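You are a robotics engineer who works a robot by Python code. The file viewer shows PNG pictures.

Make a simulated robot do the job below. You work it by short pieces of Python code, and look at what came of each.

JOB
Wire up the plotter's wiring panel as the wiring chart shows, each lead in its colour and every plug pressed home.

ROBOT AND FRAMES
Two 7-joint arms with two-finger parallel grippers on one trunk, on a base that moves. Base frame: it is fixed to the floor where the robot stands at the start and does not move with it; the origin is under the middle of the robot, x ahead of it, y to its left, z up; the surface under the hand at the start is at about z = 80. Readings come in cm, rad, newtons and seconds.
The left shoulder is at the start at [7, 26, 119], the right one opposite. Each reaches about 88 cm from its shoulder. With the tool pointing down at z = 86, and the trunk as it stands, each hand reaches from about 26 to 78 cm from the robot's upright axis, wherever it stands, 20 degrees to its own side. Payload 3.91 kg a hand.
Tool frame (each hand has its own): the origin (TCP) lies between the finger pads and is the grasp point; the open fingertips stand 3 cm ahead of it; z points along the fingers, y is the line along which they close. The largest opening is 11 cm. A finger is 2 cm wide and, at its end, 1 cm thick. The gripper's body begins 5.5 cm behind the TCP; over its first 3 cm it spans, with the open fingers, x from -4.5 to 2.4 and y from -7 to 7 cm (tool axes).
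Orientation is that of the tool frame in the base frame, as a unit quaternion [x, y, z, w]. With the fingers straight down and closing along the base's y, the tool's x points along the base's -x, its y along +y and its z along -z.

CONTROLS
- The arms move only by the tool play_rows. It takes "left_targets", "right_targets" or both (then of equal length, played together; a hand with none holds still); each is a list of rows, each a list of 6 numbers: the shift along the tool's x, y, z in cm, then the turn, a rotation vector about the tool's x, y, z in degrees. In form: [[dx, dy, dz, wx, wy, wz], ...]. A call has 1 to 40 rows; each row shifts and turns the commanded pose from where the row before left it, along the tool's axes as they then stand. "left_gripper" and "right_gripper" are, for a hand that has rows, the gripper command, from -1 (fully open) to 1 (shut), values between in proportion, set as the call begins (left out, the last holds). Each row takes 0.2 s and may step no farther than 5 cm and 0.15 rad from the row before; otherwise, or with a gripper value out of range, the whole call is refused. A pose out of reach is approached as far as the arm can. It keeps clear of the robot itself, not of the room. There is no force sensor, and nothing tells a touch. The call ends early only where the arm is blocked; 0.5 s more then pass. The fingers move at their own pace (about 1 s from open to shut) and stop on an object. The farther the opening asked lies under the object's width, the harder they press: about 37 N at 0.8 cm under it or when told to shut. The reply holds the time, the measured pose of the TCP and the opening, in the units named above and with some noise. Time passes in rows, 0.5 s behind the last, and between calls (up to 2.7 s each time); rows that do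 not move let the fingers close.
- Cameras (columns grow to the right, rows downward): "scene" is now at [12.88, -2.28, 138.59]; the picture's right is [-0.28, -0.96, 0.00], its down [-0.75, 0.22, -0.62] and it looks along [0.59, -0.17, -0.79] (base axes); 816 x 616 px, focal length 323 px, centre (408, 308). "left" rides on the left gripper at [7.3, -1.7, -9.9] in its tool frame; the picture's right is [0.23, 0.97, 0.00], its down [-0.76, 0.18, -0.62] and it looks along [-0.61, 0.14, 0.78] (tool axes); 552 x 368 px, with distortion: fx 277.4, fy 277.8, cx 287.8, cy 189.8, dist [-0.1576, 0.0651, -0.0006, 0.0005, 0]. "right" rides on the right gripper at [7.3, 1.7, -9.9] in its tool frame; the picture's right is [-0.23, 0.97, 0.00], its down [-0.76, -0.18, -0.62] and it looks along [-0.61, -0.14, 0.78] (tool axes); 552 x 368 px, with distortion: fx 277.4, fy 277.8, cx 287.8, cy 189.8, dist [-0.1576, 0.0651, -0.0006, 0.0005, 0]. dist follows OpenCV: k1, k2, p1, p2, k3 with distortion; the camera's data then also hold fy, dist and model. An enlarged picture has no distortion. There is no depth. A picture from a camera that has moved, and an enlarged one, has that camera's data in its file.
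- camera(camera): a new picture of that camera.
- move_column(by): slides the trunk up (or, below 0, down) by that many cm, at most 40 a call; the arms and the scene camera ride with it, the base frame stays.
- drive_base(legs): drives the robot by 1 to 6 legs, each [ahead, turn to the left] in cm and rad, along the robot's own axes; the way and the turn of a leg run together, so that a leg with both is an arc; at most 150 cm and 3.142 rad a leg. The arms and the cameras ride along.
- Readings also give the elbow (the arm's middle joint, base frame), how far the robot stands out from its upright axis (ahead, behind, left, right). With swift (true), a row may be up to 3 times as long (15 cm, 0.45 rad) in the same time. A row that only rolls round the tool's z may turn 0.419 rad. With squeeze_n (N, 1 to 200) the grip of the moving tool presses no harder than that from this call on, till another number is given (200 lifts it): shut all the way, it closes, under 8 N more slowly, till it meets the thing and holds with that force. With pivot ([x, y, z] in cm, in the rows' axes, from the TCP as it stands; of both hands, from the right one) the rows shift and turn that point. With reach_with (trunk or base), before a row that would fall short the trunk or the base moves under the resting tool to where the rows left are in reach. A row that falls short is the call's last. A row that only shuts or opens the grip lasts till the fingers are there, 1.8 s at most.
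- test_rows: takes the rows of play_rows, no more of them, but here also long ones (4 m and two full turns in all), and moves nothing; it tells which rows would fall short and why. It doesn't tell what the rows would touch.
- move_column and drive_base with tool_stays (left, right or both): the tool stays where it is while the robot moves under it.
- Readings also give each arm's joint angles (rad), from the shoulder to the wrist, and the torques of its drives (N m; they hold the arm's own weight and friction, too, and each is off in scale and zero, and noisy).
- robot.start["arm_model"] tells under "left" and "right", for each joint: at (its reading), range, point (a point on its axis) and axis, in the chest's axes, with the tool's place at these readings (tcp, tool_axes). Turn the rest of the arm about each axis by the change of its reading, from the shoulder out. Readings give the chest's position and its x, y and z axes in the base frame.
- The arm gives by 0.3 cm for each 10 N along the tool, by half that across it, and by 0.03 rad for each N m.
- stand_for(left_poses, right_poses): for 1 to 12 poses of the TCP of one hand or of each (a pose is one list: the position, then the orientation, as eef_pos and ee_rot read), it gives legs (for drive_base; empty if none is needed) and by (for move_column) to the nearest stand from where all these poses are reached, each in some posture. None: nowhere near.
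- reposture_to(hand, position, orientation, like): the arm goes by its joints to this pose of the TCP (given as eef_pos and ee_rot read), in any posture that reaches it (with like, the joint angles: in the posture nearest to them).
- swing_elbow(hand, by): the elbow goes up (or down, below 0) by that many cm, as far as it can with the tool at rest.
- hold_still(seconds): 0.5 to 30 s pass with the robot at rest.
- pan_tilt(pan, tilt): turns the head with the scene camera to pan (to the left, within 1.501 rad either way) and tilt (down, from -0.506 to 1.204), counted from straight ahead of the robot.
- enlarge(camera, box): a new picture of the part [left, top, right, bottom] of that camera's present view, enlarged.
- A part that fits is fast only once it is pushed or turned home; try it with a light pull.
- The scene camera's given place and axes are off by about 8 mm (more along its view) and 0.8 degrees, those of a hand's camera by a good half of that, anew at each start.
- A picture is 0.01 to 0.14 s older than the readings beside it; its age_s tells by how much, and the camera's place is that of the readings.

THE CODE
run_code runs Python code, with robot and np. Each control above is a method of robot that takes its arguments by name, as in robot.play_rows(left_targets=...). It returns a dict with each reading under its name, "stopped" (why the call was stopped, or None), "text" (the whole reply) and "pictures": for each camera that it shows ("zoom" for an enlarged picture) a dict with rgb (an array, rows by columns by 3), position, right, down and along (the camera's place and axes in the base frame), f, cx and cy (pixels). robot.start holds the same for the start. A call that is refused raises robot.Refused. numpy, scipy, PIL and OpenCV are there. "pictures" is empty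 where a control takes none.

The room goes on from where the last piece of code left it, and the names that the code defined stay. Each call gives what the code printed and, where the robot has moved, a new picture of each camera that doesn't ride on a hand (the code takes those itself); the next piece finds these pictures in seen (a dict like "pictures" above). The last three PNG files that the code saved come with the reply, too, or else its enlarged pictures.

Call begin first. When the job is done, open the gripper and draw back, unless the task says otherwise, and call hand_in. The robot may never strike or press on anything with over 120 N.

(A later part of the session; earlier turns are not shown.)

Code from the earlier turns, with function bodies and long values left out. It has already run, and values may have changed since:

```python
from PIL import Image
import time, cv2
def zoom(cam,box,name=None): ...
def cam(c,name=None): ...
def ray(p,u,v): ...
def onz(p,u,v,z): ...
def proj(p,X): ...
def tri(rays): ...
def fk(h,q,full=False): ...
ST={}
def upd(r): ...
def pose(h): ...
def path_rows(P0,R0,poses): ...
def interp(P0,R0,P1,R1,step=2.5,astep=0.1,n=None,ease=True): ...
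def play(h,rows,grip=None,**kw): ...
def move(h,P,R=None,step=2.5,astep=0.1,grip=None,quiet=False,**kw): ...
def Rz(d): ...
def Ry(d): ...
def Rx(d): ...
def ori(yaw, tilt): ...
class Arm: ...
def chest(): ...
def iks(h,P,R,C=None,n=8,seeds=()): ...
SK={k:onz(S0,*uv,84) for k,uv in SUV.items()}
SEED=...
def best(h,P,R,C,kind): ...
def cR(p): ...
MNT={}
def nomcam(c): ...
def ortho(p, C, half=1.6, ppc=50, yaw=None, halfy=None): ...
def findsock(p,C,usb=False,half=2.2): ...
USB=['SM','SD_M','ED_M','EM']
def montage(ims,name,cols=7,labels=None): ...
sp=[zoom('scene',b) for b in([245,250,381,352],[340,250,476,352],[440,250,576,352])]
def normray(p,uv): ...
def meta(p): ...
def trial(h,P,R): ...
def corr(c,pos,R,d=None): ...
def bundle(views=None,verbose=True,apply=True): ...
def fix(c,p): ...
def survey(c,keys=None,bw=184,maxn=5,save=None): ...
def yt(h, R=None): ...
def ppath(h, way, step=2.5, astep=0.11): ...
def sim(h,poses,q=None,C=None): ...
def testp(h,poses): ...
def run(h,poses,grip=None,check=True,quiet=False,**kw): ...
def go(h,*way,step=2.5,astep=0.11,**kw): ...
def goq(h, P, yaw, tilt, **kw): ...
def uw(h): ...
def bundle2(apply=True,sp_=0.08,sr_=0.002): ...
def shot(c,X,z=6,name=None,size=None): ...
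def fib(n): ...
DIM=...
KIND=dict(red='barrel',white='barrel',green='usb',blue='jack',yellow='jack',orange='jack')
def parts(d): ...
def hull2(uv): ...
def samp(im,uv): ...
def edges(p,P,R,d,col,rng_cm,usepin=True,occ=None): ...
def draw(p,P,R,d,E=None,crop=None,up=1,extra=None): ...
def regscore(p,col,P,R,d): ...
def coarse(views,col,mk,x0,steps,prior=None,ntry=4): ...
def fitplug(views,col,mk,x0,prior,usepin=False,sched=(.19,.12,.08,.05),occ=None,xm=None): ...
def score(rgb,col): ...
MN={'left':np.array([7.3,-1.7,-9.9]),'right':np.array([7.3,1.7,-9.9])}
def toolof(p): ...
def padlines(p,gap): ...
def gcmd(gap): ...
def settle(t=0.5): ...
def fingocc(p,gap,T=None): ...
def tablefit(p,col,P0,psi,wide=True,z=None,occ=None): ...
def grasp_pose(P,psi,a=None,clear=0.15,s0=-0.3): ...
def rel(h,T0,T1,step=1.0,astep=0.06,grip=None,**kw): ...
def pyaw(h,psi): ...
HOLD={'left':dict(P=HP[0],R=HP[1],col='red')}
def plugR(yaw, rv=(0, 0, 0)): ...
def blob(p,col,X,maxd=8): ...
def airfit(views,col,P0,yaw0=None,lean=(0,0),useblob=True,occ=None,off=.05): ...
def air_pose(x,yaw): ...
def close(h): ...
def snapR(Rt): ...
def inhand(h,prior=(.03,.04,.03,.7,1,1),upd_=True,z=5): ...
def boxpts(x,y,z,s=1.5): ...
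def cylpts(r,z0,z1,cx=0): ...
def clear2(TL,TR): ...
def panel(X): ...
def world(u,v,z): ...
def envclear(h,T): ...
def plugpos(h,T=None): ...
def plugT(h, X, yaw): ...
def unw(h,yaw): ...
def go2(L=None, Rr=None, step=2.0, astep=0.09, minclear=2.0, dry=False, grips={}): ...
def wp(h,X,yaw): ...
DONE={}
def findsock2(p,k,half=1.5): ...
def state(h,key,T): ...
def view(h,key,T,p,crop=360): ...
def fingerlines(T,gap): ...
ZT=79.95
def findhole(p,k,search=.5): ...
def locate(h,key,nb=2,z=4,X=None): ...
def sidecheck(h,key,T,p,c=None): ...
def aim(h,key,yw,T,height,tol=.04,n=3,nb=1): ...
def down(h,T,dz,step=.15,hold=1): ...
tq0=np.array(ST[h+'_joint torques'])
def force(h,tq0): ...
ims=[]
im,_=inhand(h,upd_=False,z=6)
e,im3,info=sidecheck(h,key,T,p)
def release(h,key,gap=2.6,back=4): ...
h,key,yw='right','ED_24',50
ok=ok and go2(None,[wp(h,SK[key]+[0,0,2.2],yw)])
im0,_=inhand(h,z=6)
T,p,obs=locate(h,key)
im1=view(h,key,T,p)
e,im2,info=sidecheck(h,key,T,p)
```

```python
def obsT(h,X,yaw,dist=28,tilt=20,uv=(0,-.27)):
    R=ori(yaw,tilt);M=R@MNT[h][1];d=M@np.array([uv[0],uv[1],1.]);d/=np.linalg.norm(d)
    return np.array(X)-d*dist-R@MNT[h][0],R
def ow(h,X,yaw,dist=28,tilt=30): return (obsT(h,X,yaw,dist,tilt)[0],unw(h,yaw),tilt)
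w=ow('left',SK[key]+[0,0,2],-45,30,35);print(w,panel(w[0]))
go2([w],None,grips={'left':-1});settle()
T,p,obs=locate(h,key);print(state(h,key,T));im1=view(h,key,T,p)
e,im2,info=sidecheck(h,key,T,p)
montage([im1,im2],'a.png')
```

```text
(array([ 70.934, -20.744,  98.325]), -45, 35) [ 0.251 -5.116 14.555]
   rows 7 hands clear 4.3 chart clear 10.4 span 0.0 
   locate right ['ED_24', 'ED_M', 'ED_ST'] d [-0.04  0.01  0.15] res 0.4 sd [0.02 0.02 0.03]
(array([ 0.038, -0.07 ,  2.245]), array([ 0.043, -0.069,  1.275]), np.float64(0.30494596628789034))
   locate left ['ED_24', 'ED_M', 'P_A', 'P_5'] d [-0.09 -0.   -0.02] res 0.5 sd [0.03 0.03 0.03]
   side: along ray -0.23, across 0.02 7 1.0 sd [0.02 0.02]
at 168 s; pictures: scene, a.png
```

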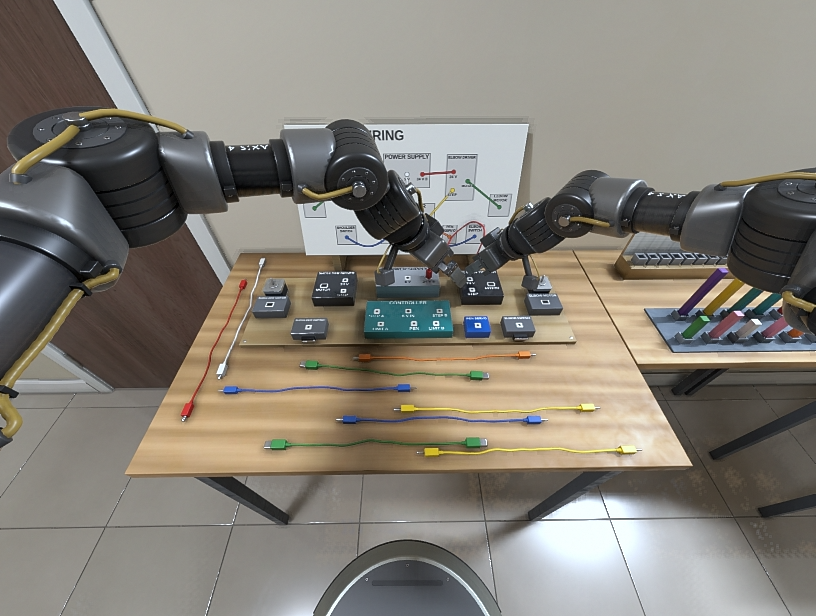

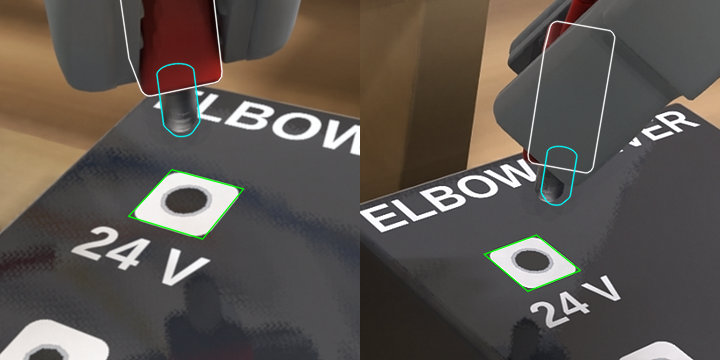

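```python
def pinview(h,key,T,c=None,es=(0,),up=3):
    c=c or ('right' if h=='left' else 'left');H=HOLD[h];d=DIM[KIND[H['col']]];C=T[0]+T[1]@H['P'];R=T[1]@H['R'];tip=C+R[:,0]*(1.2+d['Lp']*.6)
    _,q,obs=locate(c,key,nb=1,z=6,X=tip*.6+SK[key]*.4);rd=C-(T[0]+T[1]@MN[h]);rd/=np.linalg.norm(rd);ims=[]
    ppc=q['f']/np.linalg.norm(tip-q['position']);up=150/ppc
    for e in (None,)+tuple(es):
        im=cv2.resize(q['rgb'],None,fx=up,fy=up,interpolation=cv2.INTER_CUBIC) if e is None else draw(q,C+rd*e,R,d,up=up)
        u,v=(proj(q,tip)[0]*up).astype(int);im=np.pad(im,((150,150),(150,150),(0,0)))[v:v+300,u:u+300];im=(np.clip(im/255.,0,1)**.7*255).astype(np.uint8)
        ims.append(np.ascontiguousarray(im[::-1,::-1]) if c!='scene' else im)
    return ims,rd
ims,rd=pinview(h,key,T,es=(0,-.08,-.16));montage(ims,'a.png')
```

```text
locate left ['ED_24', 'ED_ST', 'ED_M', 'P_A', 'P_5'] d [-0.09 -0.   -0.01] res 0.6 sd [0.03 0.03 0.03]
at 168 s; pictures: a.png
```

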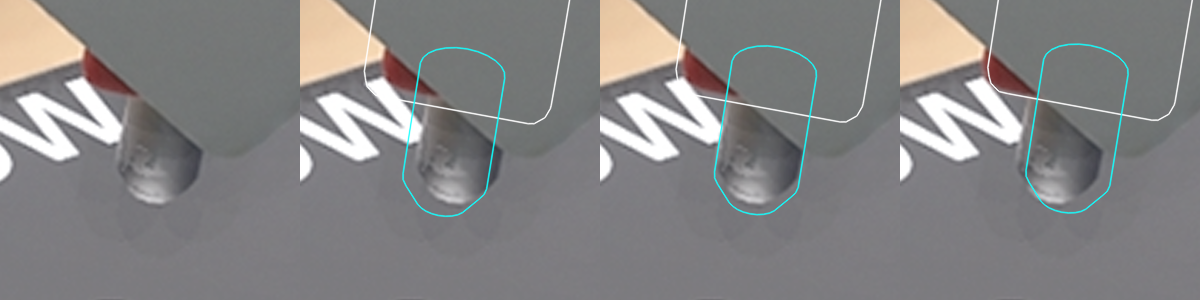

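```python
DIM['barrel']['Lp']=.92
HOLD[h]['P']=HOLD[h]['P']+T[1].T@(rd*-.11)
def insert(h,key,yw,T,over=.85,pull=True):
    Lp=DIM[KIND[HOLD[h]['col']]]['Lp'];ims=[]
    T,p=aim(h,key,yw,T,Lp+(.5 if key not in USB else .6));ims.append(view(h,key,T,p));s=state(h,key,T)
    if np.linalg.norm(s[1][:2])>.1: print('AIM POOR');return False,T,ims
    tq0=np.array(ST[h+'_joint torques']);h0=s[0][2];c=s[1][2]+.55
    down(h,T,c);settle();T,p,obs=locate(h,key,nb=2);s=state(h,key,T);print('   stage1',s[0].round(2),s[1].round(2),force(h,tq0).round(1));ims.append(view(h,key,T,p))
    if s[1][2]>-.15: print('NOT ENTERED');down(h,T,-c);settle();T,p,obs=locate(h,key);return False,T,ims
    down(h,T,h0+over-c);settle();T,p,obs=locate(h,key,nb=2);s=state(h,key,T);print('   stage2',s[0].round(2),'lean %.1f'%s[2],force(h,tq0).round(1));z=s[0][2];tot=over
    for i in range(3):
        down(h,T,.25);tot+=.25;settle();T,p,obs=locate(h,key,nb=2);s=state(h,key,T);print('   more  ',s[0].round(2),force(h,tq0).round(1))
        if abs(s[0][2]-z)<.04 and s[0][2]<.12: break
        z=s[0][2]
    im,_=inhand(h,upd_=True,z=6);s=state(h,key,T);print('   after in-hand refit',s[0].round(2))
    ims.append(view(h,key,T,p));good=s[0][2]<.1
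    if good and pull:
        down(h,T,-(tot+.3),step=.25);settle();T,p,obs=locate(h,key,nb=2);s=state(h,key,T);print('   pull  ',s[0].round(2),force(h,tq0).round(1))
        good=s[0][2]<.1;down(h,T,.75);down(h,T,-.35)
    else: down(h,T,-tot+.2,step=.25)
    return good,T,ims
ok,T,ims=insert(h,key,yw,T);print(ok);montage(ims,'a.png')
```

```text
locate right ['ED_24', 'ED_M'] d [ 0.06 -0.06  0.09] res 0.3 sd [0.03 0.02 0.03]
   face [ 0.01 -0.05  1.3 ] tip [ 0.01 -0.05  0.38] lean 0.2
   locate right ['ED_24', 'ED_M'] d [0.05 0.   0.02] res 0.3 sd [0.03 0.02 0.03]
   face [0.02 0.04 1.39] tip [0.01 0.04 0.47] lean 0.3
   locate right ['ED_M', 'ED_ST'] d [0.05 0.04 0.01] res 0.1 sd [0.02 0.02 0.02]
   stage1 [-0.02 -0.03  0.68] [-0.02 -0.03 -0.24] [-0.3 -2.7  4.3]
   locate right ['ED_M', 'ED_ST'] d [ 0.05 -0.03 -0.01] res 0.1 sd [0.02 0.02 0.02]
   stage2 [-0.02 -0.02  0.01] lean 0.3 [-2.1 -4.1 13.9]
   locate right ['ED_M', 'ED_ST'] d [ 0.07  0.   -0.  ] res 0.2 sd [0.02 0.02 0.02]
   more   [-0.02 -0.02  0.01] [-2.3 -4.7 16.9]
   inhand right d [ 0.    0.01  0.01 -0.02 -0.07  0.2 ] P [ 0.066 -0.023  2.398] dir [ 0.572 -0.005  0.82 ] pitch 55.1 39 0.95
   after in-hand refit [-0.02 -0.01  0.02]
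   locate right ['ED_M', 'ED_ST'] d [-0.1  -0.   -0.03] res 0.2 sd [0.02 0.02 0.02]
   pull   [-0.   -0.    0.01] [ 2.2 -1.7 -7.2]
True
at 181 s; pictures: scene, a.png
```

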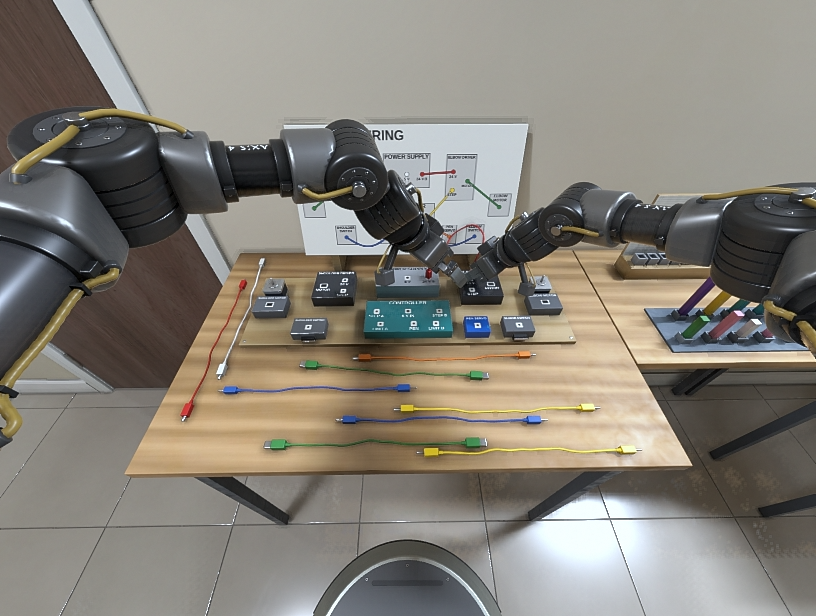

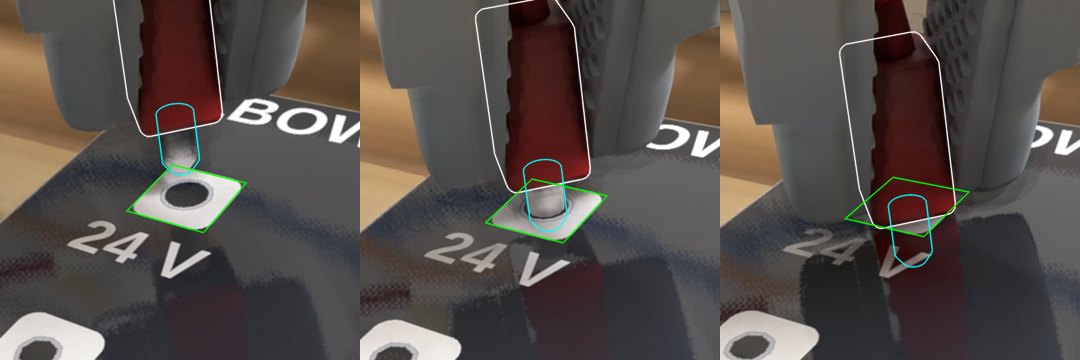

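```python
AIRP=np.array([0.1,0,2.75])
go2([(world(-4,16,104),-60,25)],None)
release(h,key)
go2(None,[(world(-2,-26,102),-300,25)],grips={'right':gcmd(4)})
go2([(world(-14,36,108),-120,0)],[(world(-14,-42,108),-280,10)]);settle()
SCM=meta(cam('scene'))
LEAD={}
def scan(col,X,psi):
    p=shot('scene',X,6);b=blob(p,col,X,3.5)
    if b is None: print('no blob',col,X);return None
    X=onz(p,*b,ZT+.6);P,ps,info,im=tablefit(p,col,X,psi);return P,ps,im[80:280,80:280]
s=fix('scene',cam('scene'))
E={'r2':('red',[(241,285),(186,410)],[8,188]),'w':('white',[(260,261),(221,370)],[8,188]),'o':('orange',[(364,357),(525,354)],[96,-84]),'g1':('green',[(311,364),(478,374)],[96,-84]),
 'b1':('blue',[(230,389),(403,387)],[96,-84]),'y1':('yellow',[(407,407),(588,407)],[96,-84]),'b2':('blue',[(348,419),(534,419)],[96,-84]),'g2':('green',[(276,444),(474,442)],[96,-84]),'y2':('yellow',[(432,452),(627,449)],[96,-84])}
ims=[]
for k,(col,uvs,pss) in E.items():
    LEAD[k]=dict(col=col,ends=[])
    for uv,ps in zip(uvs,pss):
        r=scan(col,onz(s,*uv,ZT+.6),ps)
        if r: LEAD[k]['ends'].append(r[:2]);ims.append(r[2]);print(k,r[0].round(1),round(r[1]),panel(r[0]).round(1))
montage(ims,'a.png',cols=6)
```

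```text
rows 14 hands clear 4.9 chart clear 14.0 span 0.0 
   rows 11 hands clear 26.7 chart clear 7.2 span 0.0 
   rows 15 hands clear 33.1 chart clear 17.7 span 0.0 
r2 [77.9 27.4 80.6] 8 [12.4 42.  -3.2]
r2 [44.6 23.2 80.6] 187 [-21.2  41.4  -3.2]
w [86.7 25.8 80.6] 9 [20.9 39.5 -3.2]
w [53.4 20.8 80.6] 189 [-12.7  38.1  -3.2]
o [59.  -7.6 80.6] 97 [-10.2   9.2  -3.2]
o [ 63.  -41.   80.6] -83 [ -9.9 -24.4  -3.2]
g1 [56.3  3.  80.6] 92 [-11.8  20.   -3.2]
g1 [ 57.1 -30.7  80.6] -89 [-14.6 -13.5  -3.2]
b1 [49.3 17.  80.6] 96 [-17.2  34.7  -3.2]
b1 [ 52.9 -16.5  80.6] -84 [-17.2   1.1  -3.2]
y1 [ 48.7 -17.6  80.6] 96 [-21.5   0.5  -3.2]
y1 [ 52.1 -51.   80.6] -84 [-21.7 -33.2  -3.2]
b2 [45.7 -7.2 80.6] 95 [-23.4  11.   -3.2]
b2 [ 48.8 -40.7  80.6] -84 [-23.9 -22.6  -3.2]
g2 [40.1  4.  80.6] 96 [-27.7  22.8  -3.2]
g2 [ 43.6 -29.5  80.6] -84 [-27.9 -10.9  -3.2]
y2 [ 41.3 -22.4  80.6] 96 [-29.4  -3.6  -3.2]
y2 [ 44.9 -55.7  80.6] -84 [-29.4 -37.   -3.2]
at 194 s; pictures: scene, a.png
```

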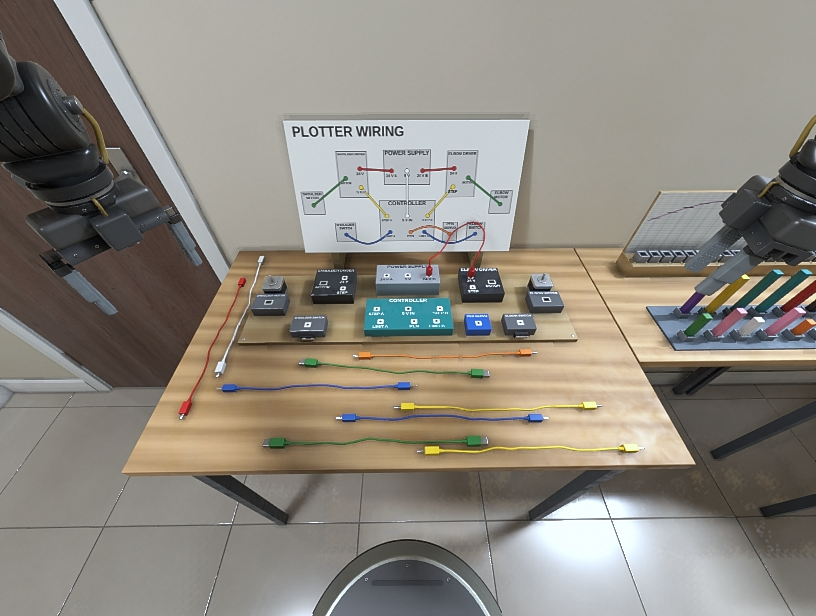

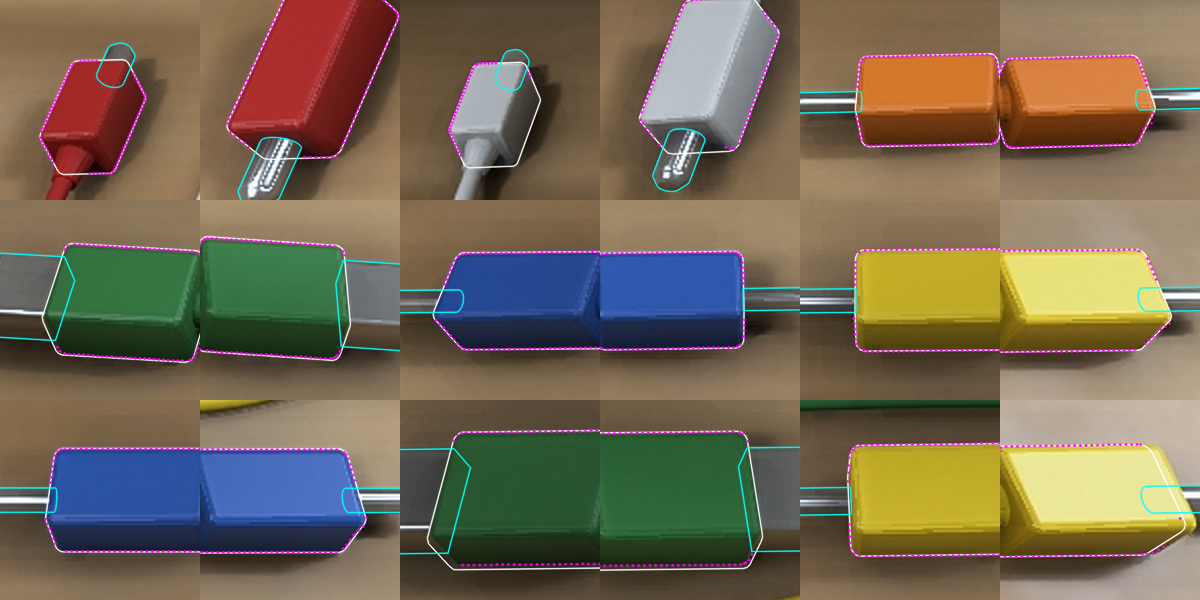

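```python
ZT=80.0
def inhand_free(h):
    H=HOLD[h];P0=H['P'].copy();im,p=inhand(h,prior=(.4,0,0,.7,1,1),z=6);T=toolof(p)
    rd=H['P']-T[1].T@(p['position']-T[0]);rd/=np.linalg.norm(rd);H['P']=H['P']-.10*rd
    dz=(H['P']-P0)@rd;H['P']=H['P']-rd*dz*.3;print('   size-based minus prior depth %.2f ->'%dz,H['P'])
    return im
def pick_hover(h,col,P,psi,a=55,gap=None,high=9):
    gap=DIM[KIND[col]]['W']+1.1 if gap is None else gap
    G,R=grasp_pose(P,psi,a,.12);y=pyaw(h,psi)
    mv=lambda w,**k: go2(*(([w],None) if h=='left' else (None,[w])),**k)
    ok=mv((G+[0,0,high],y,-a),grips={h:gcmd(gap)}) and mv((G+[0,0,2.2],y,-a),step=1.5)
    if not ok: return None
    settle();p=shot(h,P,5)
    P,psi,info,im=tablefit(p,col,P,psi,occ=fingocc(p,ST[h+'_finger_gap']));print('   hover fit',P,round(psi,1),info['n'],info['inl'])
    return dict(h=h,col=col,P=P,psi=psi,T=toolof(p),a=a,ims=[im])
def pick_down(s,lift=4):
    h,col,P,psi,T,a,ims=[s[k] for k in('h','col','P','psi','T','a','ims')]
    for dz in(.6,0):
        G,R=grasp_pose(P,psi,a,.12);rel(h,T,(G+[0,0,dz],R),step=.5);settle();p=shot(h,P,5);T=toolof(p)
        P,psi,info,im=tablefit(p,col,P,psi,wide=False,occ=fingocc(p,ST[h+'_finger_gap']));G,R=grasp_pose(P,psi,a,.12)
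        print('   fit',P,round(psi,1),info['n'],info['inl'],'off',(T[0]-G).round(2),'reading z off %.2f'%(pose(h)[0][2]-G[2]))
    ims.append(im);off=T[0]-G
    if abs(off[2])>.14 or np.linalg.norm(off[:2])>.2:
        rel(h,T,(G,R),step=.3);settle();p=shot(h,P,5);T=toolof(p);P,psi,info,im=tablefit(p,col,P,psi,wide=False,occ=fingocc(p,ST[h+'_finger_gap']));print('   again off',(T[0]-grasp_pose(P,psi,a,.12)[0]).round(2))
    c=T[1].T@(P-T[0]);c[1]=0;HOLD[h]=dict(P=c,R=snapR(T[1].T@Rz(psi)),col=col)
    close(h);rel(h,T,(T[0]+[0,0,lift],T[1]),step=1);settle()
    ims.append(inhand_free(h));return ims
for k,L in LEAD.items():
    for P,psi in L['ends']:
        G,R=grasp_pose(P,psi);o=[]
        for hh in('left','right'):
            r=iks(hh,G,R,n=0,seeds=SEED['pick']+[[1.3,.4,-1.8,1.2,-.5,-1,-1]]);o.append([(round(m,2),round(pts[3][2]),round(pts[4][2])) for m,q,pts in r][:1])
        print(k,P.round(),round(psi),o)
```

```text
r2 [78. 27. 81.] 8 [[(1.11, 106, 98)], []]
r2 [45. 23. 81.] 187 [[], []]
w [87. 26. 81.] 9 [[(0.82, 106, 98)], []]
w [53. 21. 81.] 189 [[], []]
o [59. -8. 81.] 97 [[], [(0.71, 105, 99)]]
o [ 63. -41.  81.] -83 [[(0.3, 105, 98)], []]
g1 [56.  3. 81.] 92 [[], [(0.48, 103, 98)]]
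g1 [ 57. -31.  81.] -89 [[(0.62, 104, 98)], []]
b1 [49. 17. 81.] 96 [[], [(0.09, 103, 98)]]
b1 [ 53. -16.  81.] -84 [[(0.67, 105, 98)], []]
y1 [ 49. -18.  81.] 96 [[], [(0.55, 103, 98)]]
y1 [ 52. -51.  81.] -84 [[(0.15, 101, 97)], []]
b2 [46. -7. 81.] 95 [[], [(0.61, 101, 97)]]
b2 [ 49. -41.  81.] -84 [[(0.44, 100, 97)], []]
g2 [40.  4. 81.] 96 [[], [(0.47, 98, 97)]]
g2 [ 44. -29.  81.] -84 [[(0.51, 99, 97)], []]
y2 [ 41. -22.  81.] 96 [[], [(0.31, 102, 97)]]
y2 [ 45. -56.  81.] -84 [[(0.05, 98, 96)], []]
at 194 s; pictures: none, as the robot has not moved
```

```python
go2([(world(-2,42,102),-172,-45)],None)
s=pick_hover('left','red',*LEAD['r2']['ends'][0])
q=shot('left',s['P'],2.5)
montage([s['ims'][0],q['rgb']],'a.png')
```

```text
rows 16 hands clear 65.4 chart clear 32.2 span 0.0 
   rows 10 hands clear 72.4 chart clear 99.0 span 0.0 
   rows 7 hands clear 74.4 chart clear 99.0 span 0.0 
   hover fit [77.909 27.357 80.6  ] 7.4 69 0.97
at 203 s; pictures: scene, a.png
```

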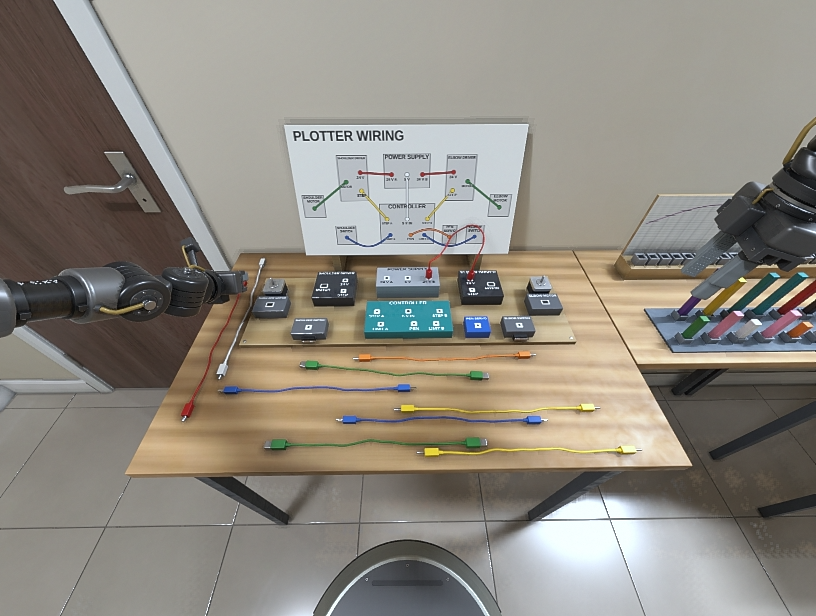

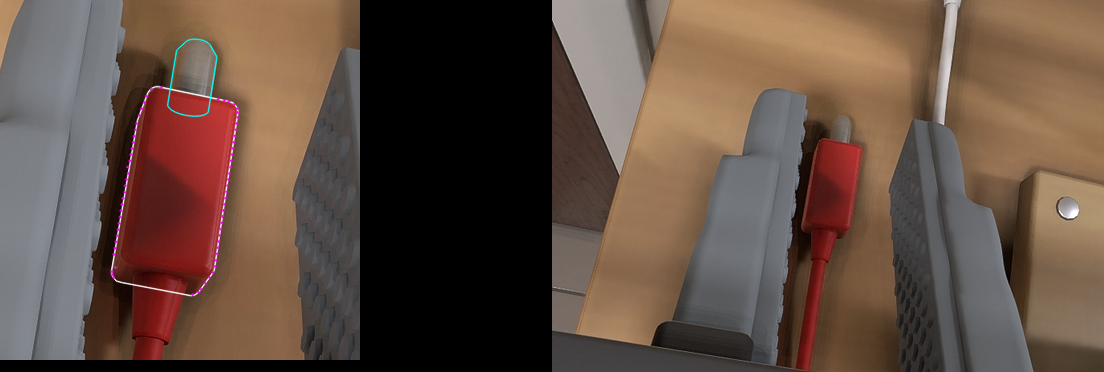

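```python
p=fix('left',cam('left'));T=toolof(p)
for uv in[(90,222),(50,297),(465,283),(505,345)]:
    o,d=ray(p,*uv);o=T[1].T@(o-T[0]);d=T[1].T@d;print(uv,(o+d*(2.4-o[0])/d[0]).round(1))
pp=fix('scene',sp[0]);im,w=ortho(pp,world(3,30,83.75),9,25)
for v in range(24,39,2):
    x=int(225-(v-30)*25);cv2.line(im,(x,0),(x,450),(255,255,0),1);cv2.putText(im,str(v),(x+2,12),0,.4,(255,255,0),1)
Image.fromarray(im).save('a.png')
G,R=grasp_pose(s['P'],s['psi']);print(np.c_[panel(np.array([[-4.5,y,z] for y in(-6,6) for z in(-5.5,-10)])@R.T+G)])
```

```text
(90, 222) [ 2.4 -5.5 -5.8]
(50, 297) [ 2.4 -5.2 -7.8]
(465, 283) [ 2.4  5.1 -5.9]
(505, 345) [ 2.4  5.3 -7.7]
[[ 2.965 47.75  -1.612]
 [-0.72  47.67   0.969]
 [ 3.227 35.753 -1.612]
 [-0.459 35.673  0.969]]
at 203 s; pictures: a.png
```

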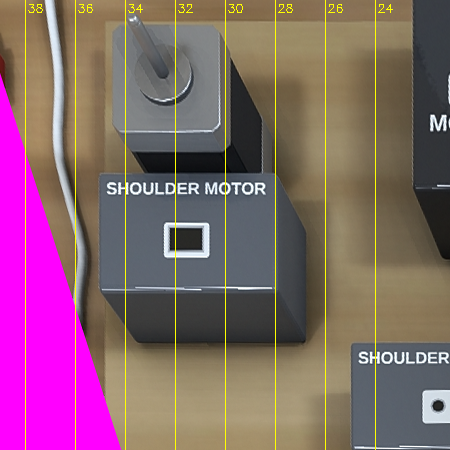

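```python
ims=pick_down(s);montage(ims,'a.png')
u=uw('left');print(u)
ok=go2([(world(3,42,100),u,-55),(world(-10,42,112),u,-45),(world(-16,40,121),u+20,-25)],None)
settle(1)
```

```text
fit [77.895 27.327 80.6  ] 7.1 68 0.79 off [-0.01 -0.    0.59] reading z off 0.63
   fit [77.906 27.436 80.6  ] 7.1 63 1.0 off [ 0.01 -0.04 -0.03] reading z off -0.04
gap 1.09
   inhand left d [ 0.08  0.01  0.04 -0.03 -0.1  -0.03] P [-0.483  0.015  2.993] dir [0.574 0.001 0.819] pitch 54.9 38 0.92
   size-based minus prior depth -0.02 -> [-0.433  0.004  2.914]
-173.13177284398017
   rows 29 hands clear 68.7 chart clear 99.0 span 0.0
at 219 s; pictures: scene, a.png
```

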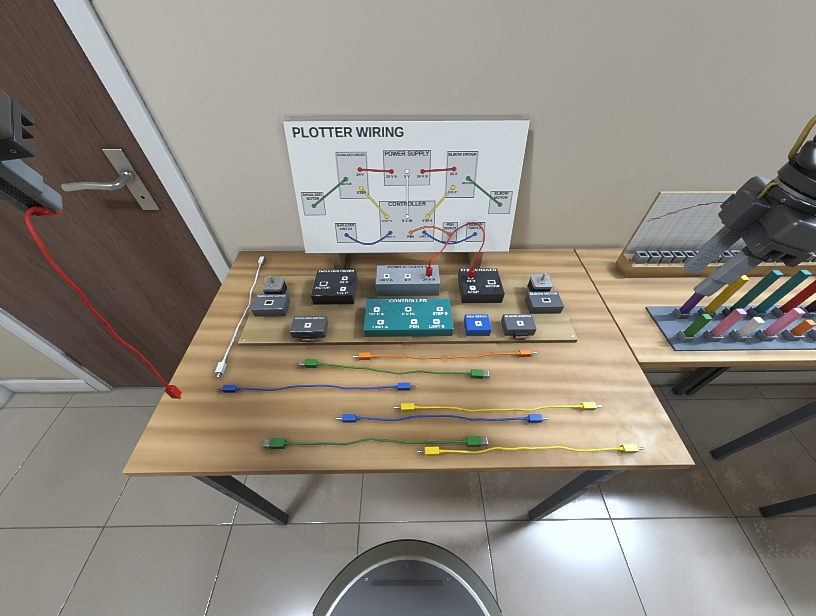

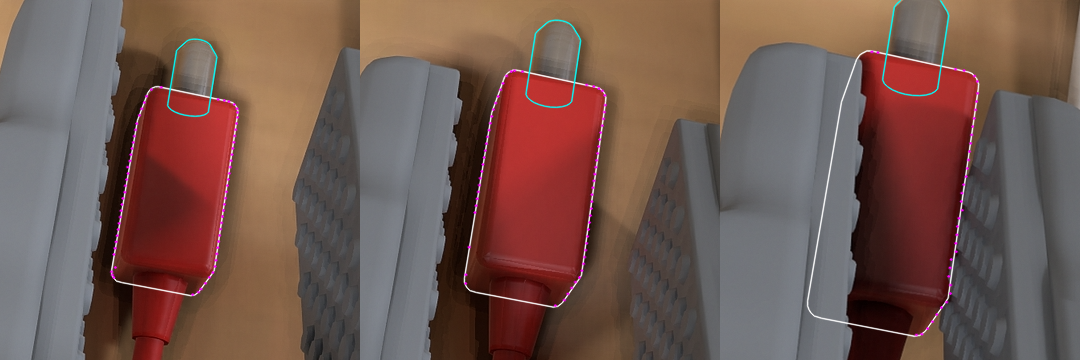

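```python
def other(h): return 'right' if h=='left' else 'left'
def mv(h,*w,**k): return go2(*((list(w),None) if h=='left' else (None,list(w))),**k)
SGN={'left':-1,'right':1}
def look_hang(h2,yaw2=None,guess=None,back=9):
    h1=other(h2);col=HOLD[h1]['col'];y1=yt(h1)[0];yaw2=6+SGN[h2]*62 if yaw2 is None else yaw2
    Ph=plugpos(h1)+Rz(y1)[:,0]*3.9-[0,0,25.6] if guess is None else guess
    G=Ph-ori(yaw2,35)@AIRP
    if not mv(h2,(G-Rz(yaw2)[:,0]*back,unw(h2,yaw2),35),grips={h2:gcmd(6)}): return None
    settle(1.5);return refind(h2,Ph)
def refind(h2,Ph):
    global SCM
    col=HOLD[other(h2)]['col'];SCM=meta(cam('scene'))
    v=[shot(h2,Ph,2.2),shot('scene',Ph,5)];bl=[blob(p,col,Ph,6) for p in v]
    if any(b is None for b in bl): print('no blob',bl);montage([p['rgb'] for p in v],'a.png');return None
    P,e=tri([ray(p,*b) for p,b in zip(v,bl)]);print('   blob',P,np.round(e,2),'guess',Ph)
    if max(e)>.3: montage([p['rgb'] for p in v],'a.png');return None
    v=[shot(h2,P,5),shot('scene',P,6)]
    x,ims=airfit(v,col,P,useblob=False,occ=[fingocc(v[0],ST[h2+'_finger_gap']),None]);return x,ims
def catch(h2,x,yw,flat=False):
    col=HOLD[other(h2)]['col'];d=DIM[KIND[col]];gap=3.0 if KIND[col]!='usb' else 3.3;add=90 if flat else 0
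    x=x.copy();G,R=air_pose(x,yw);ims=[]
    if not mv(h2,(G-Rz(yw)[:,0]*4.5,unw(h2,yw),35),grips={h2:gcmd(gap)}): return None
    settle(1);v=[shot(h2,x[:3],5),shot('scene',x[:3],6)]
    x,im=airfit(v,col,x[:3],yw+add,useblob=False,occ=[fingocc(v[0],gap),None]);ims+=im
    if abs(x[3]-add-yw)>20: print('yaw fit jumped');return ims
    yw=x[3]-add;G,R=air_pose(x,yw);rel(h2,toolof(v[0]),(G,R),step=1);settle(.7)
    for i in range(2):
        p=shot(h2,x[:3],5);T=toolof(p);x2,im=airfit([p],col,x[:3],yw+add,useblob=False,occ=[fingocc(p,gap)])
        rd=x2[:3]-p['position'];rd/=np.linalg.norm(rd);x2[:3]-=.1*rd;x2[:3]+=rd*((x[:3]-x2[:3])@rd)*.35
        c=T[1].T@(x2[:3]-T[0]);print('   in tool',c)
        if np.abs(c-AIRP).max()<.2: break
        x[:3]=x2[:3];G,R=air_pose(x,yw);rel(h2,T,(G,R),step=.5);settle(.7)
    ims+=im
    if np.abs(c-AIRP).max()>.35: print('not centred');return ims
    c[1]=0;Rh=snapR(T[1].T@plugR(x[3],[x[4],x[5],0]))
    if flat: Rh=Rh@Rx(90)
    HOLD[h2]=dict(P=c,R=Rh,col=col,flat=flat);close(h2);ims.append(inhand_free(h2)[30:330,30:330]);return ims
go2([(world(-16,20,121),-110,10),(world(-15,5,121),-45,35)],None)
r=look_hang('right')
if r: x,ims=r;montage(ims,'a.png')
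```

```text
rows 29 hands clear 38.5 chart clear 33.3 span 0.0 
   rows 20 hands clear 16.4 chart clear 28.0 span 0.0 
   blob [ 58.249 -16.317  92.557] [0.05 0.05] guess [ 58.777 -16.637  93.094]
   air [ 58.294 -16.283  92.518] yaw/lean [5.3 1.  0.3] off [-0.053 -0.025 -0.089] 142 0.99 sd [0.03 0.07 0.03 1.09 0.59 0.5 ]
at 233 s; pictures: scene, a.png
```

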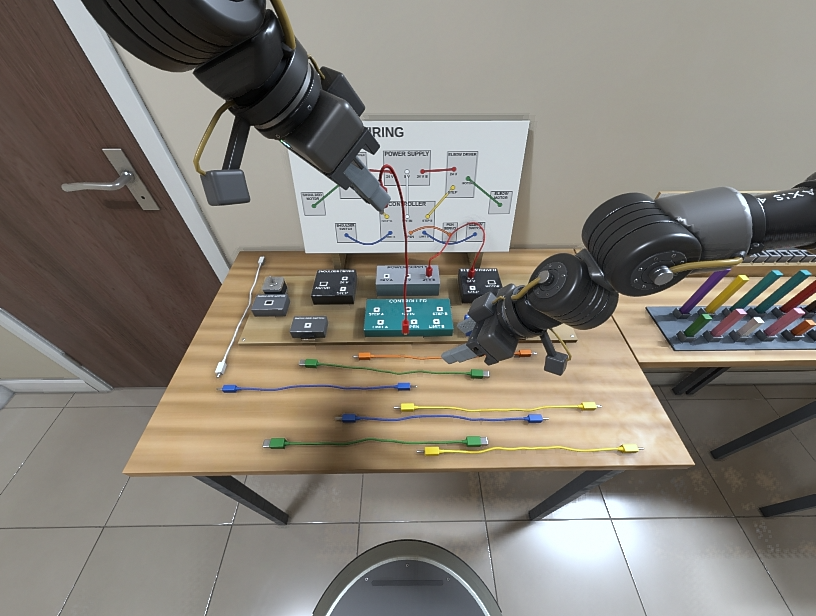

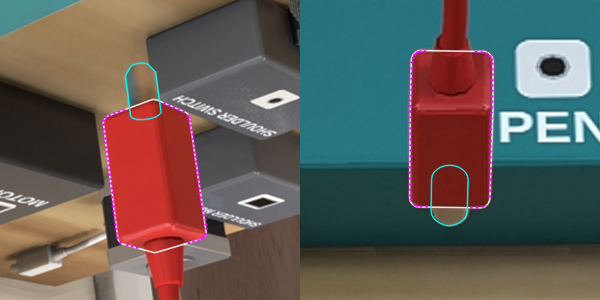

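```python
ims=catch('right',x,x[3]+90)
def prep(h,key,yw,side=True):
    ok=mv(h,wp(h,SK[key]+[0,0,2.4],yw),step=1.5)
    if not ok: return None,[]
    settle();im0,_=inhand(h,z=6);T,p,obs=locate(h,key);s=state(h,key,T);print('   ',s[0].round(2),s[1].round(2),round(s[2],1))
    ims=[view(h,key,T,p)[30:330,30:330]]
    if side: ims+=pinview(h,key,T,es=(0,))[0]
    return T,ims
if HOLD['right']:
    ok=go2([wp('left',world(-6,12,105),-40),wp('left',world(9.6,15.1,92),-30)],[wp('right',world(-7,-8,100),60),wp('right',world(6,-3,94),55)])
    if ok:
        h,key,yw='left','SD_24',-30
        T,im=prep(h,key,yw);ims+=im
montage(ims,'a.png',cols=4)
```

```text
rows 8 hands clear 14.6 chart clear 24.2 span 0.0 
   air [ 58.214 -16.175  92.501] yaw/lean [93.8  1.3  0.4] off [ 0.015 -0.132 -0.043] 138 0.97 sd [0.   0.07 0.03 0.58 0.5  0.34]
   air [ 58.135 -16.097  92.384] yaw/lean [94.2 -0.3  0.5] off [] 70 1.0 sd [0.01 0.09 0.04 0.84 3.   0.42]
   in tool [ 0.078 -0.12   2.702]
gap 1.09
   inhand right d [ 0.06 -0.04  0.06 -0.06  0.12  0.32] P [ 0.002 -0.045  2.72 ] dir [ 0.573 -0.006  0.819] pitch 55.0 39 0.97
   size-based minus prior depth -0.04 -> [ 0.044 -0.032  2.644]
   rows 24 hands clear 10.5 chart clear 7.0 span 25.5 
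   rows 6 hands clear 10.4 chart clear 6.4 span 19.5 
   inhand left d [ 0.   -0.01 -0.   -0.02  0.11 -0.34] P [-0.434 -0.003  2.918] dir [0.575 0.006 0.818] pitch 54.9 34 0.94
   locate left ['SD_24', 'SD_M', 'SD_ST'] d [-0.06 -0.16 -0.1 ] res 0.3 sd [0.02 0.02 0.03]
    [-0.02  0.05  2.19] [-0.02  0.06  1.27] 0.4
   locate right ['SD_M', 'SD_24', 'SD_ST', 'P_A', 'P_5'] d [ 0.04 -0.06  0.01] res 0.5 sd [0.04 0.02 0.04]
at 249 s; pictures: scene, a.png
```

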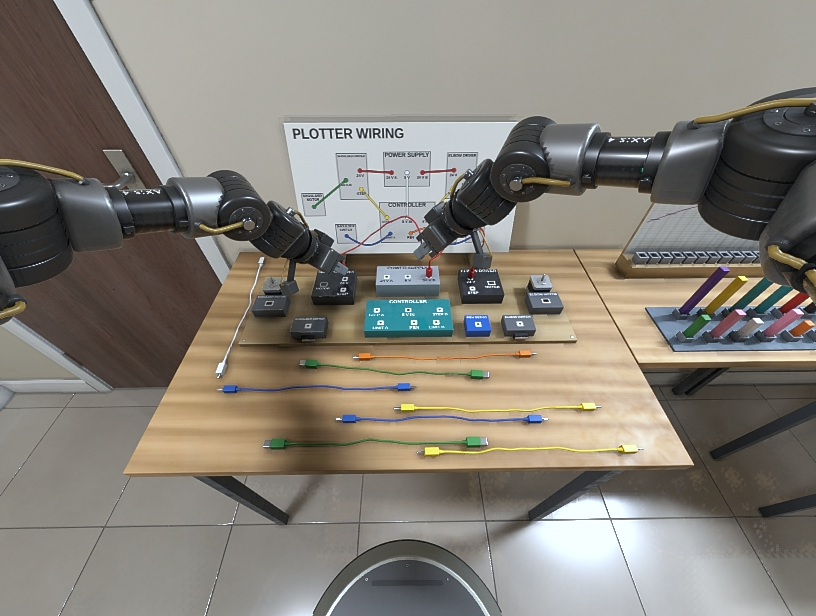

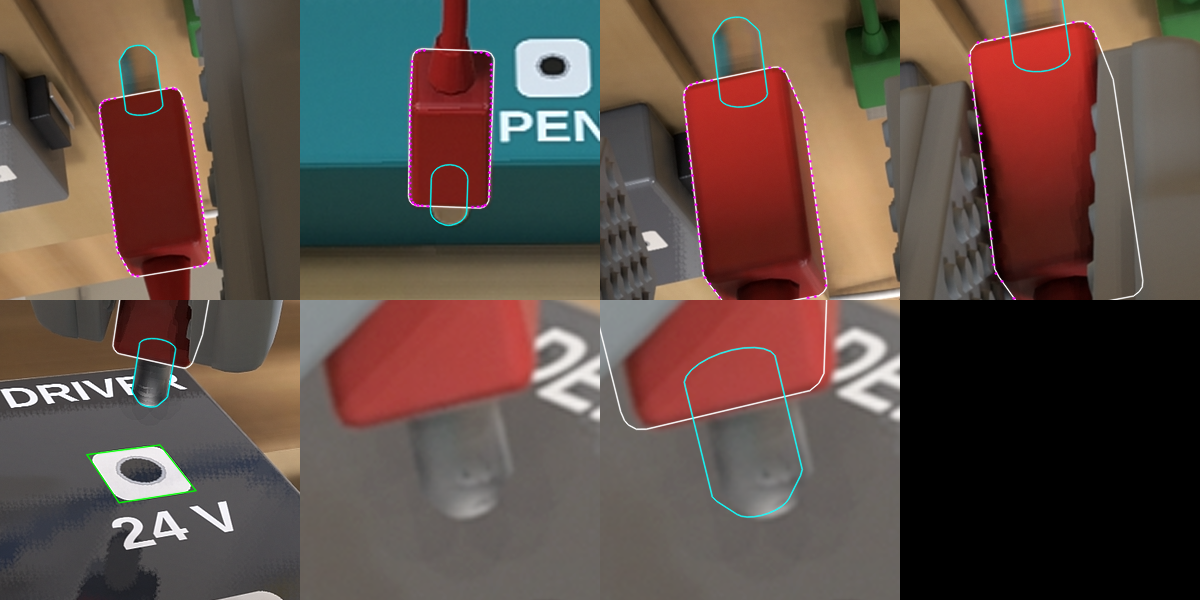

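```python
def sidefix(h,key):
    T,p,obs=locate(h,key);e,im,info=sidecheck(h,key,T,p)
    if info['n']>=22 and info['inl']>.7 and np.linalg.norm(e)<.3: HOLD[h]['P']=HOLD[h]['P']+T[1].T@e;print('   applied')
    return T,im
T,im=sidefix(h,key)
ok,T,ims=insert(h,key,yw,T);print(ok);montage([im]+ims,'a.png')
```

```text
locate left ['SD_24', 'SD_M', 'SD_ST'] d [-0.06 -0.16 -0.1 ] res 0.3 sd [0.02 0.02 0.03]
   locate right ['SD_M', 'SD_24', 'SD_ST', 'P_A', 'P_5'] d [ 0.04 -0.06  0.01] res 0.6 sd [0.04 0.02 0.04]
   side: along ray 0.07, across -0.00 45 1.0 sd [0.01 0.01]
   applied
   locate left ['SD_24', 'SD_M'] d [-0.06 -0.11 -0.07] res 0.3 sd [0.03 0.02 0.03]
   face [ 0.02 -0.05  1.36] tip [ 0.02 -0.05  0.44] lean 0.1
   locate left ['SD_24', 'SD_M'] d [ 0.04 -0.1  -0.04] res 0.4 sd [0.03 0.02 0.03]
   face [-0.08  0.06  1.46] tip [-0.08  0.06  0.54] lean 0.2
   locate left ['SD_24', 'SD_ST', 'SD_M'] d [ 0.11 -0.04 -0.03] res 0.4 sd [0.02 0.02 0.02]
   face [ 0.05 -0.03  1.42] tip [ 0.05 -0.04  0.5 ] lean 0.1
   locate left ['SD_ST', 'SD_M', 'C_SA'] d [-0.12 -0.02 -0.05] res 0.3 sd [0.02 0.02 0.02]
   stage1 [-0.   -0.01  0.7 ] [ 0.01 -0.01 -0.22] [ 3.3 -0.7  2.8]
   locate left ['SD_ST', 'SD_M', 'C_SA'] d [ 0.01  0.06 -0.02] res 0.3 sd [0.02 0.02 0.02]
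   stage2 [ 0.01 -0.02  0.01] lean 0.7 [ 2.8 -0.4  8.7]
   locate left ['SD_ST', 'SD_M', 'C_SA'] d [-0.11  0.02 -0.08] res 0.3 sd [0.02 0.02 0.02]
   more   [ 0.   -0.02  0.01] [ 3.5  0.5 10.4]
   inhand left d [ 0.    0.01  0.   -0.03  0.05 -0.24] P [-0.475  0.011  2.979] dir [0.575 0.011 0.818] pitch 54.9 35 0.89
   after in-hand refit [ 0.01 -0.01  0.02]
   locate left ['SD_ST', 'SD_M', 'C_SA'] d [-0.05 -0.14 -0.01] res 0.2 sd [0.02 0.02 0.02]
   pull   [ 0.03 -0.01  0.03] [-5.5  3.1 -5.1]
True
at 263 s; pictures: scene, a.png
```

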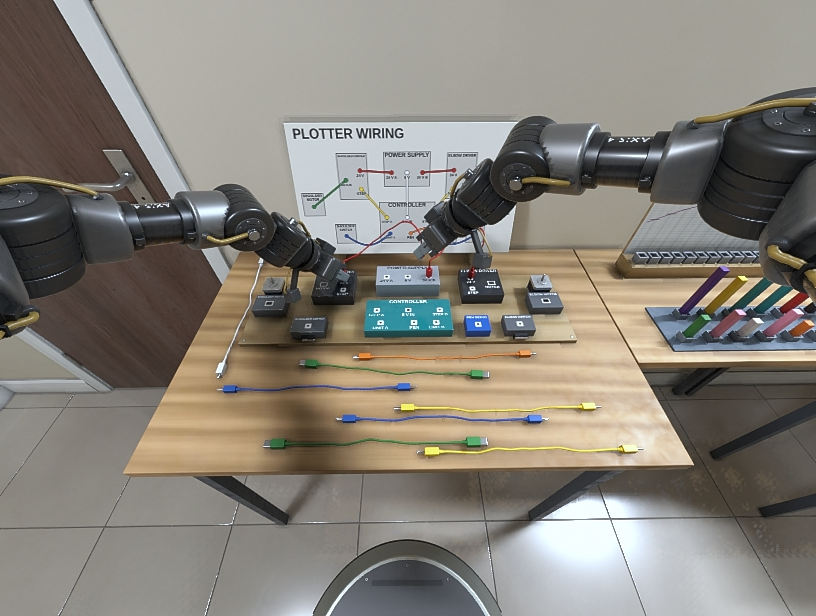

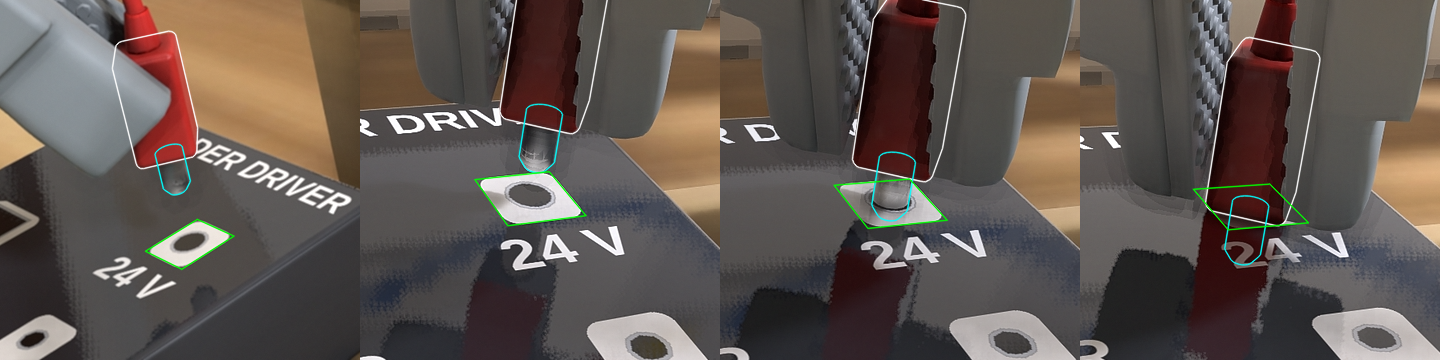

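```python
def aim(h,key,yw,T,height,tol=.06,n=4,nb=1):
    for i in range(n):
        G=plugT(h,SK[key]+[0,0,height],yw)
        if i: G=(T[0]+(G[0]+G[1]@HOLD[h]['P']-T[0]-T[1]@HOLD[h]['P'])*.75,T[1])
        rel(h,T,G,step=.4);settle()
        T,p,obs=locate(h,key,nb=nb);s=state(h,key,T);print('   face',s[0].round(2),'tip',s[1].round(2),'lean %.1f'%s[2])
        if np.linalg.norm(s[1][:2])<tol: break
    return T,p
release(h,key)
h,key,yw='right','P_A',48
P,R=pose('left')
ok=mv('left',(P+[-3,3,7],uw('left'),35),grips={'left':gcmd(3)})
ok=go2([(world(0,21,97),-40,35)],[wp(h,SK[key]+[0,0,5],yw)],grips={'left':-1})
T,ims=prep(h,key,yw);montage(ims,'a.png')
```

```text
rows 7 hands clear 12.6 chart clear 8.7 span 0.0 
   rows 7 hands clear 10.2 chart clear 6.3 span 0.0 
   rows 2 hands clear 9.1 chart clear 6.1 span 0.0 
   inhand right d [ 0.    0.01  0.01 -0.05  0.05  0.04] P [ 0.035 -0.023  2.644] dir [ 0.574 -0.006  0.819] pitch 55.0 37 1.0
   locate right ['P_A', 'P_5', 'SD_M', 'SD_ST'] d [-0.02 -0.02  0.02] res 0.5 sd [0.03 0.01 0.02]
    [ 0.05 -0.12  2.32] [ 0.05 -0.12  1.4 ] 0.4
   locate left ['P_A', 'P_5', 'SD_M', 'SD_ST'] d [-0.14 -0.08 -0.05] res 0.5 sd [0.04 0.02 0.04]
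at 271 s; pictures: scene, a.png
```

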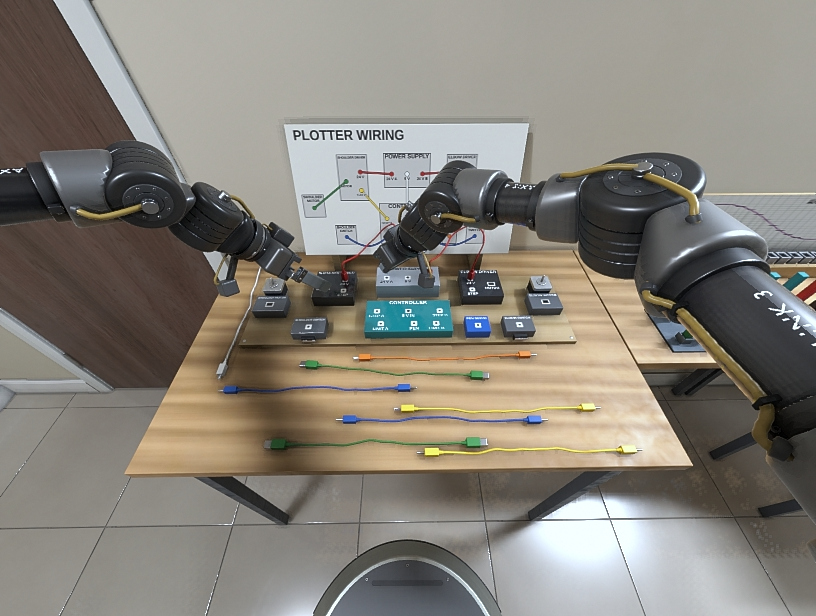

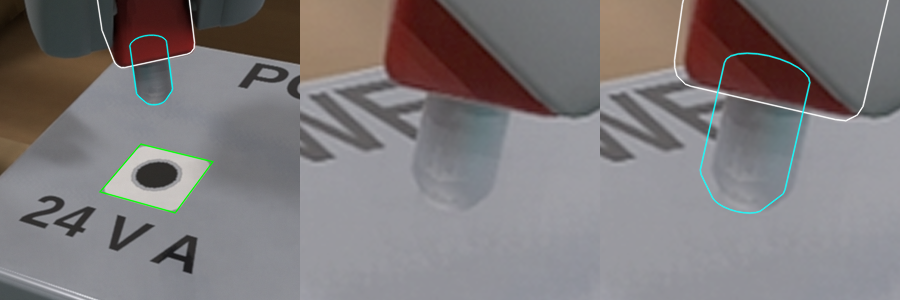

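```python
T,im=sidefix(h,key)
ok,T,ims=insert(h,key,yw,T);print(ok);montage([im]+ims,'a.png')
if ok:
    release(h,key);P,R=pose(h)
    mv(h,(P+[-4,-3,8],uw(h),35),grips={h:gcmd(3)})
    go2([(world(-10,36,106),-100,0)],[(world(-16,-36,108),-290,10)]);settle()
    shot('scene',world(4,0,88),2.2,'b.png')
```

```text
locate right ['P_A', 'P_5', 'SD_M', 'SD_ST'] d [-0.02 -0.02  0.03] res 0.5 sd [0.03 0.01 0.02]
   locate left ['P_A', 'P_5', 'SD_M', 'SD_ST'] d [-0.14 -0.08 -0.05] res 0.4 sd [0.04 0.02 0.04]
   side: along ray -0.07, across 0.01 19 1.0 sd [0.01 0.01]
   locate right ['P_A', 'P_5'] d [-0.03 -0.05 -0.06] res 0.2 sd [0.03 0.02 0.03]
   face [-0.01 -0.03  1.5 ] tip [-0.   -0.03  0.58] lean 0.3
   locate right ['P_5', 'SD_M', 'SD_ST'] d [0.04 0.05 0.01] res 0.4 sd [0.03 0.01 0.02]
   stage1 [0.03 0.03 0.61] [ 0.04  0.04 -0.31] [1.4 1.1 6.1]
   locate right ['P_5', 'SD_M'] d [-0.02  0.1   0.09] res 0.1 sd [0.03 0.01 0.03]
   stage2 [0.   0.02 0.02] lean 1.1 [ 0.4 -1.7 15.7]
   locate right ['P_5', 'SD_M', 'SD_ST'] d [0.02 0.1  0.02] res 0.3 sd [0.03 0.01 0.02]
   more   [0.02 0.03 0.  ] [-0.2 -2.6 20.8]
   inhand right d [ 0.    0.    0.   -0.04 -0.01  0.14] P [ 0.031 -0.021  2.647] dir [ 0.575 -0.009  0.818] pitch 54.9 41 0.98
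   after in-hand refit [0.03 0.03 0.  ]
   locate right ['P_5', 'SD_M', 'SD_ST'] d [ 0.01  0.07 -0.01] res 0.4 sd [0.03 0.01 0.02]
   pull   [0.03 0.04 0.08] [-1.5  0.3 -9.9]
True
   rows 7 hands clear 10.3 chart clear 8.1 span 0.0 
   rows 23 hands clear 11.9 chart clear 13.1 span 0.0
at 294 s; pictures: scene, a.png, b.png
```

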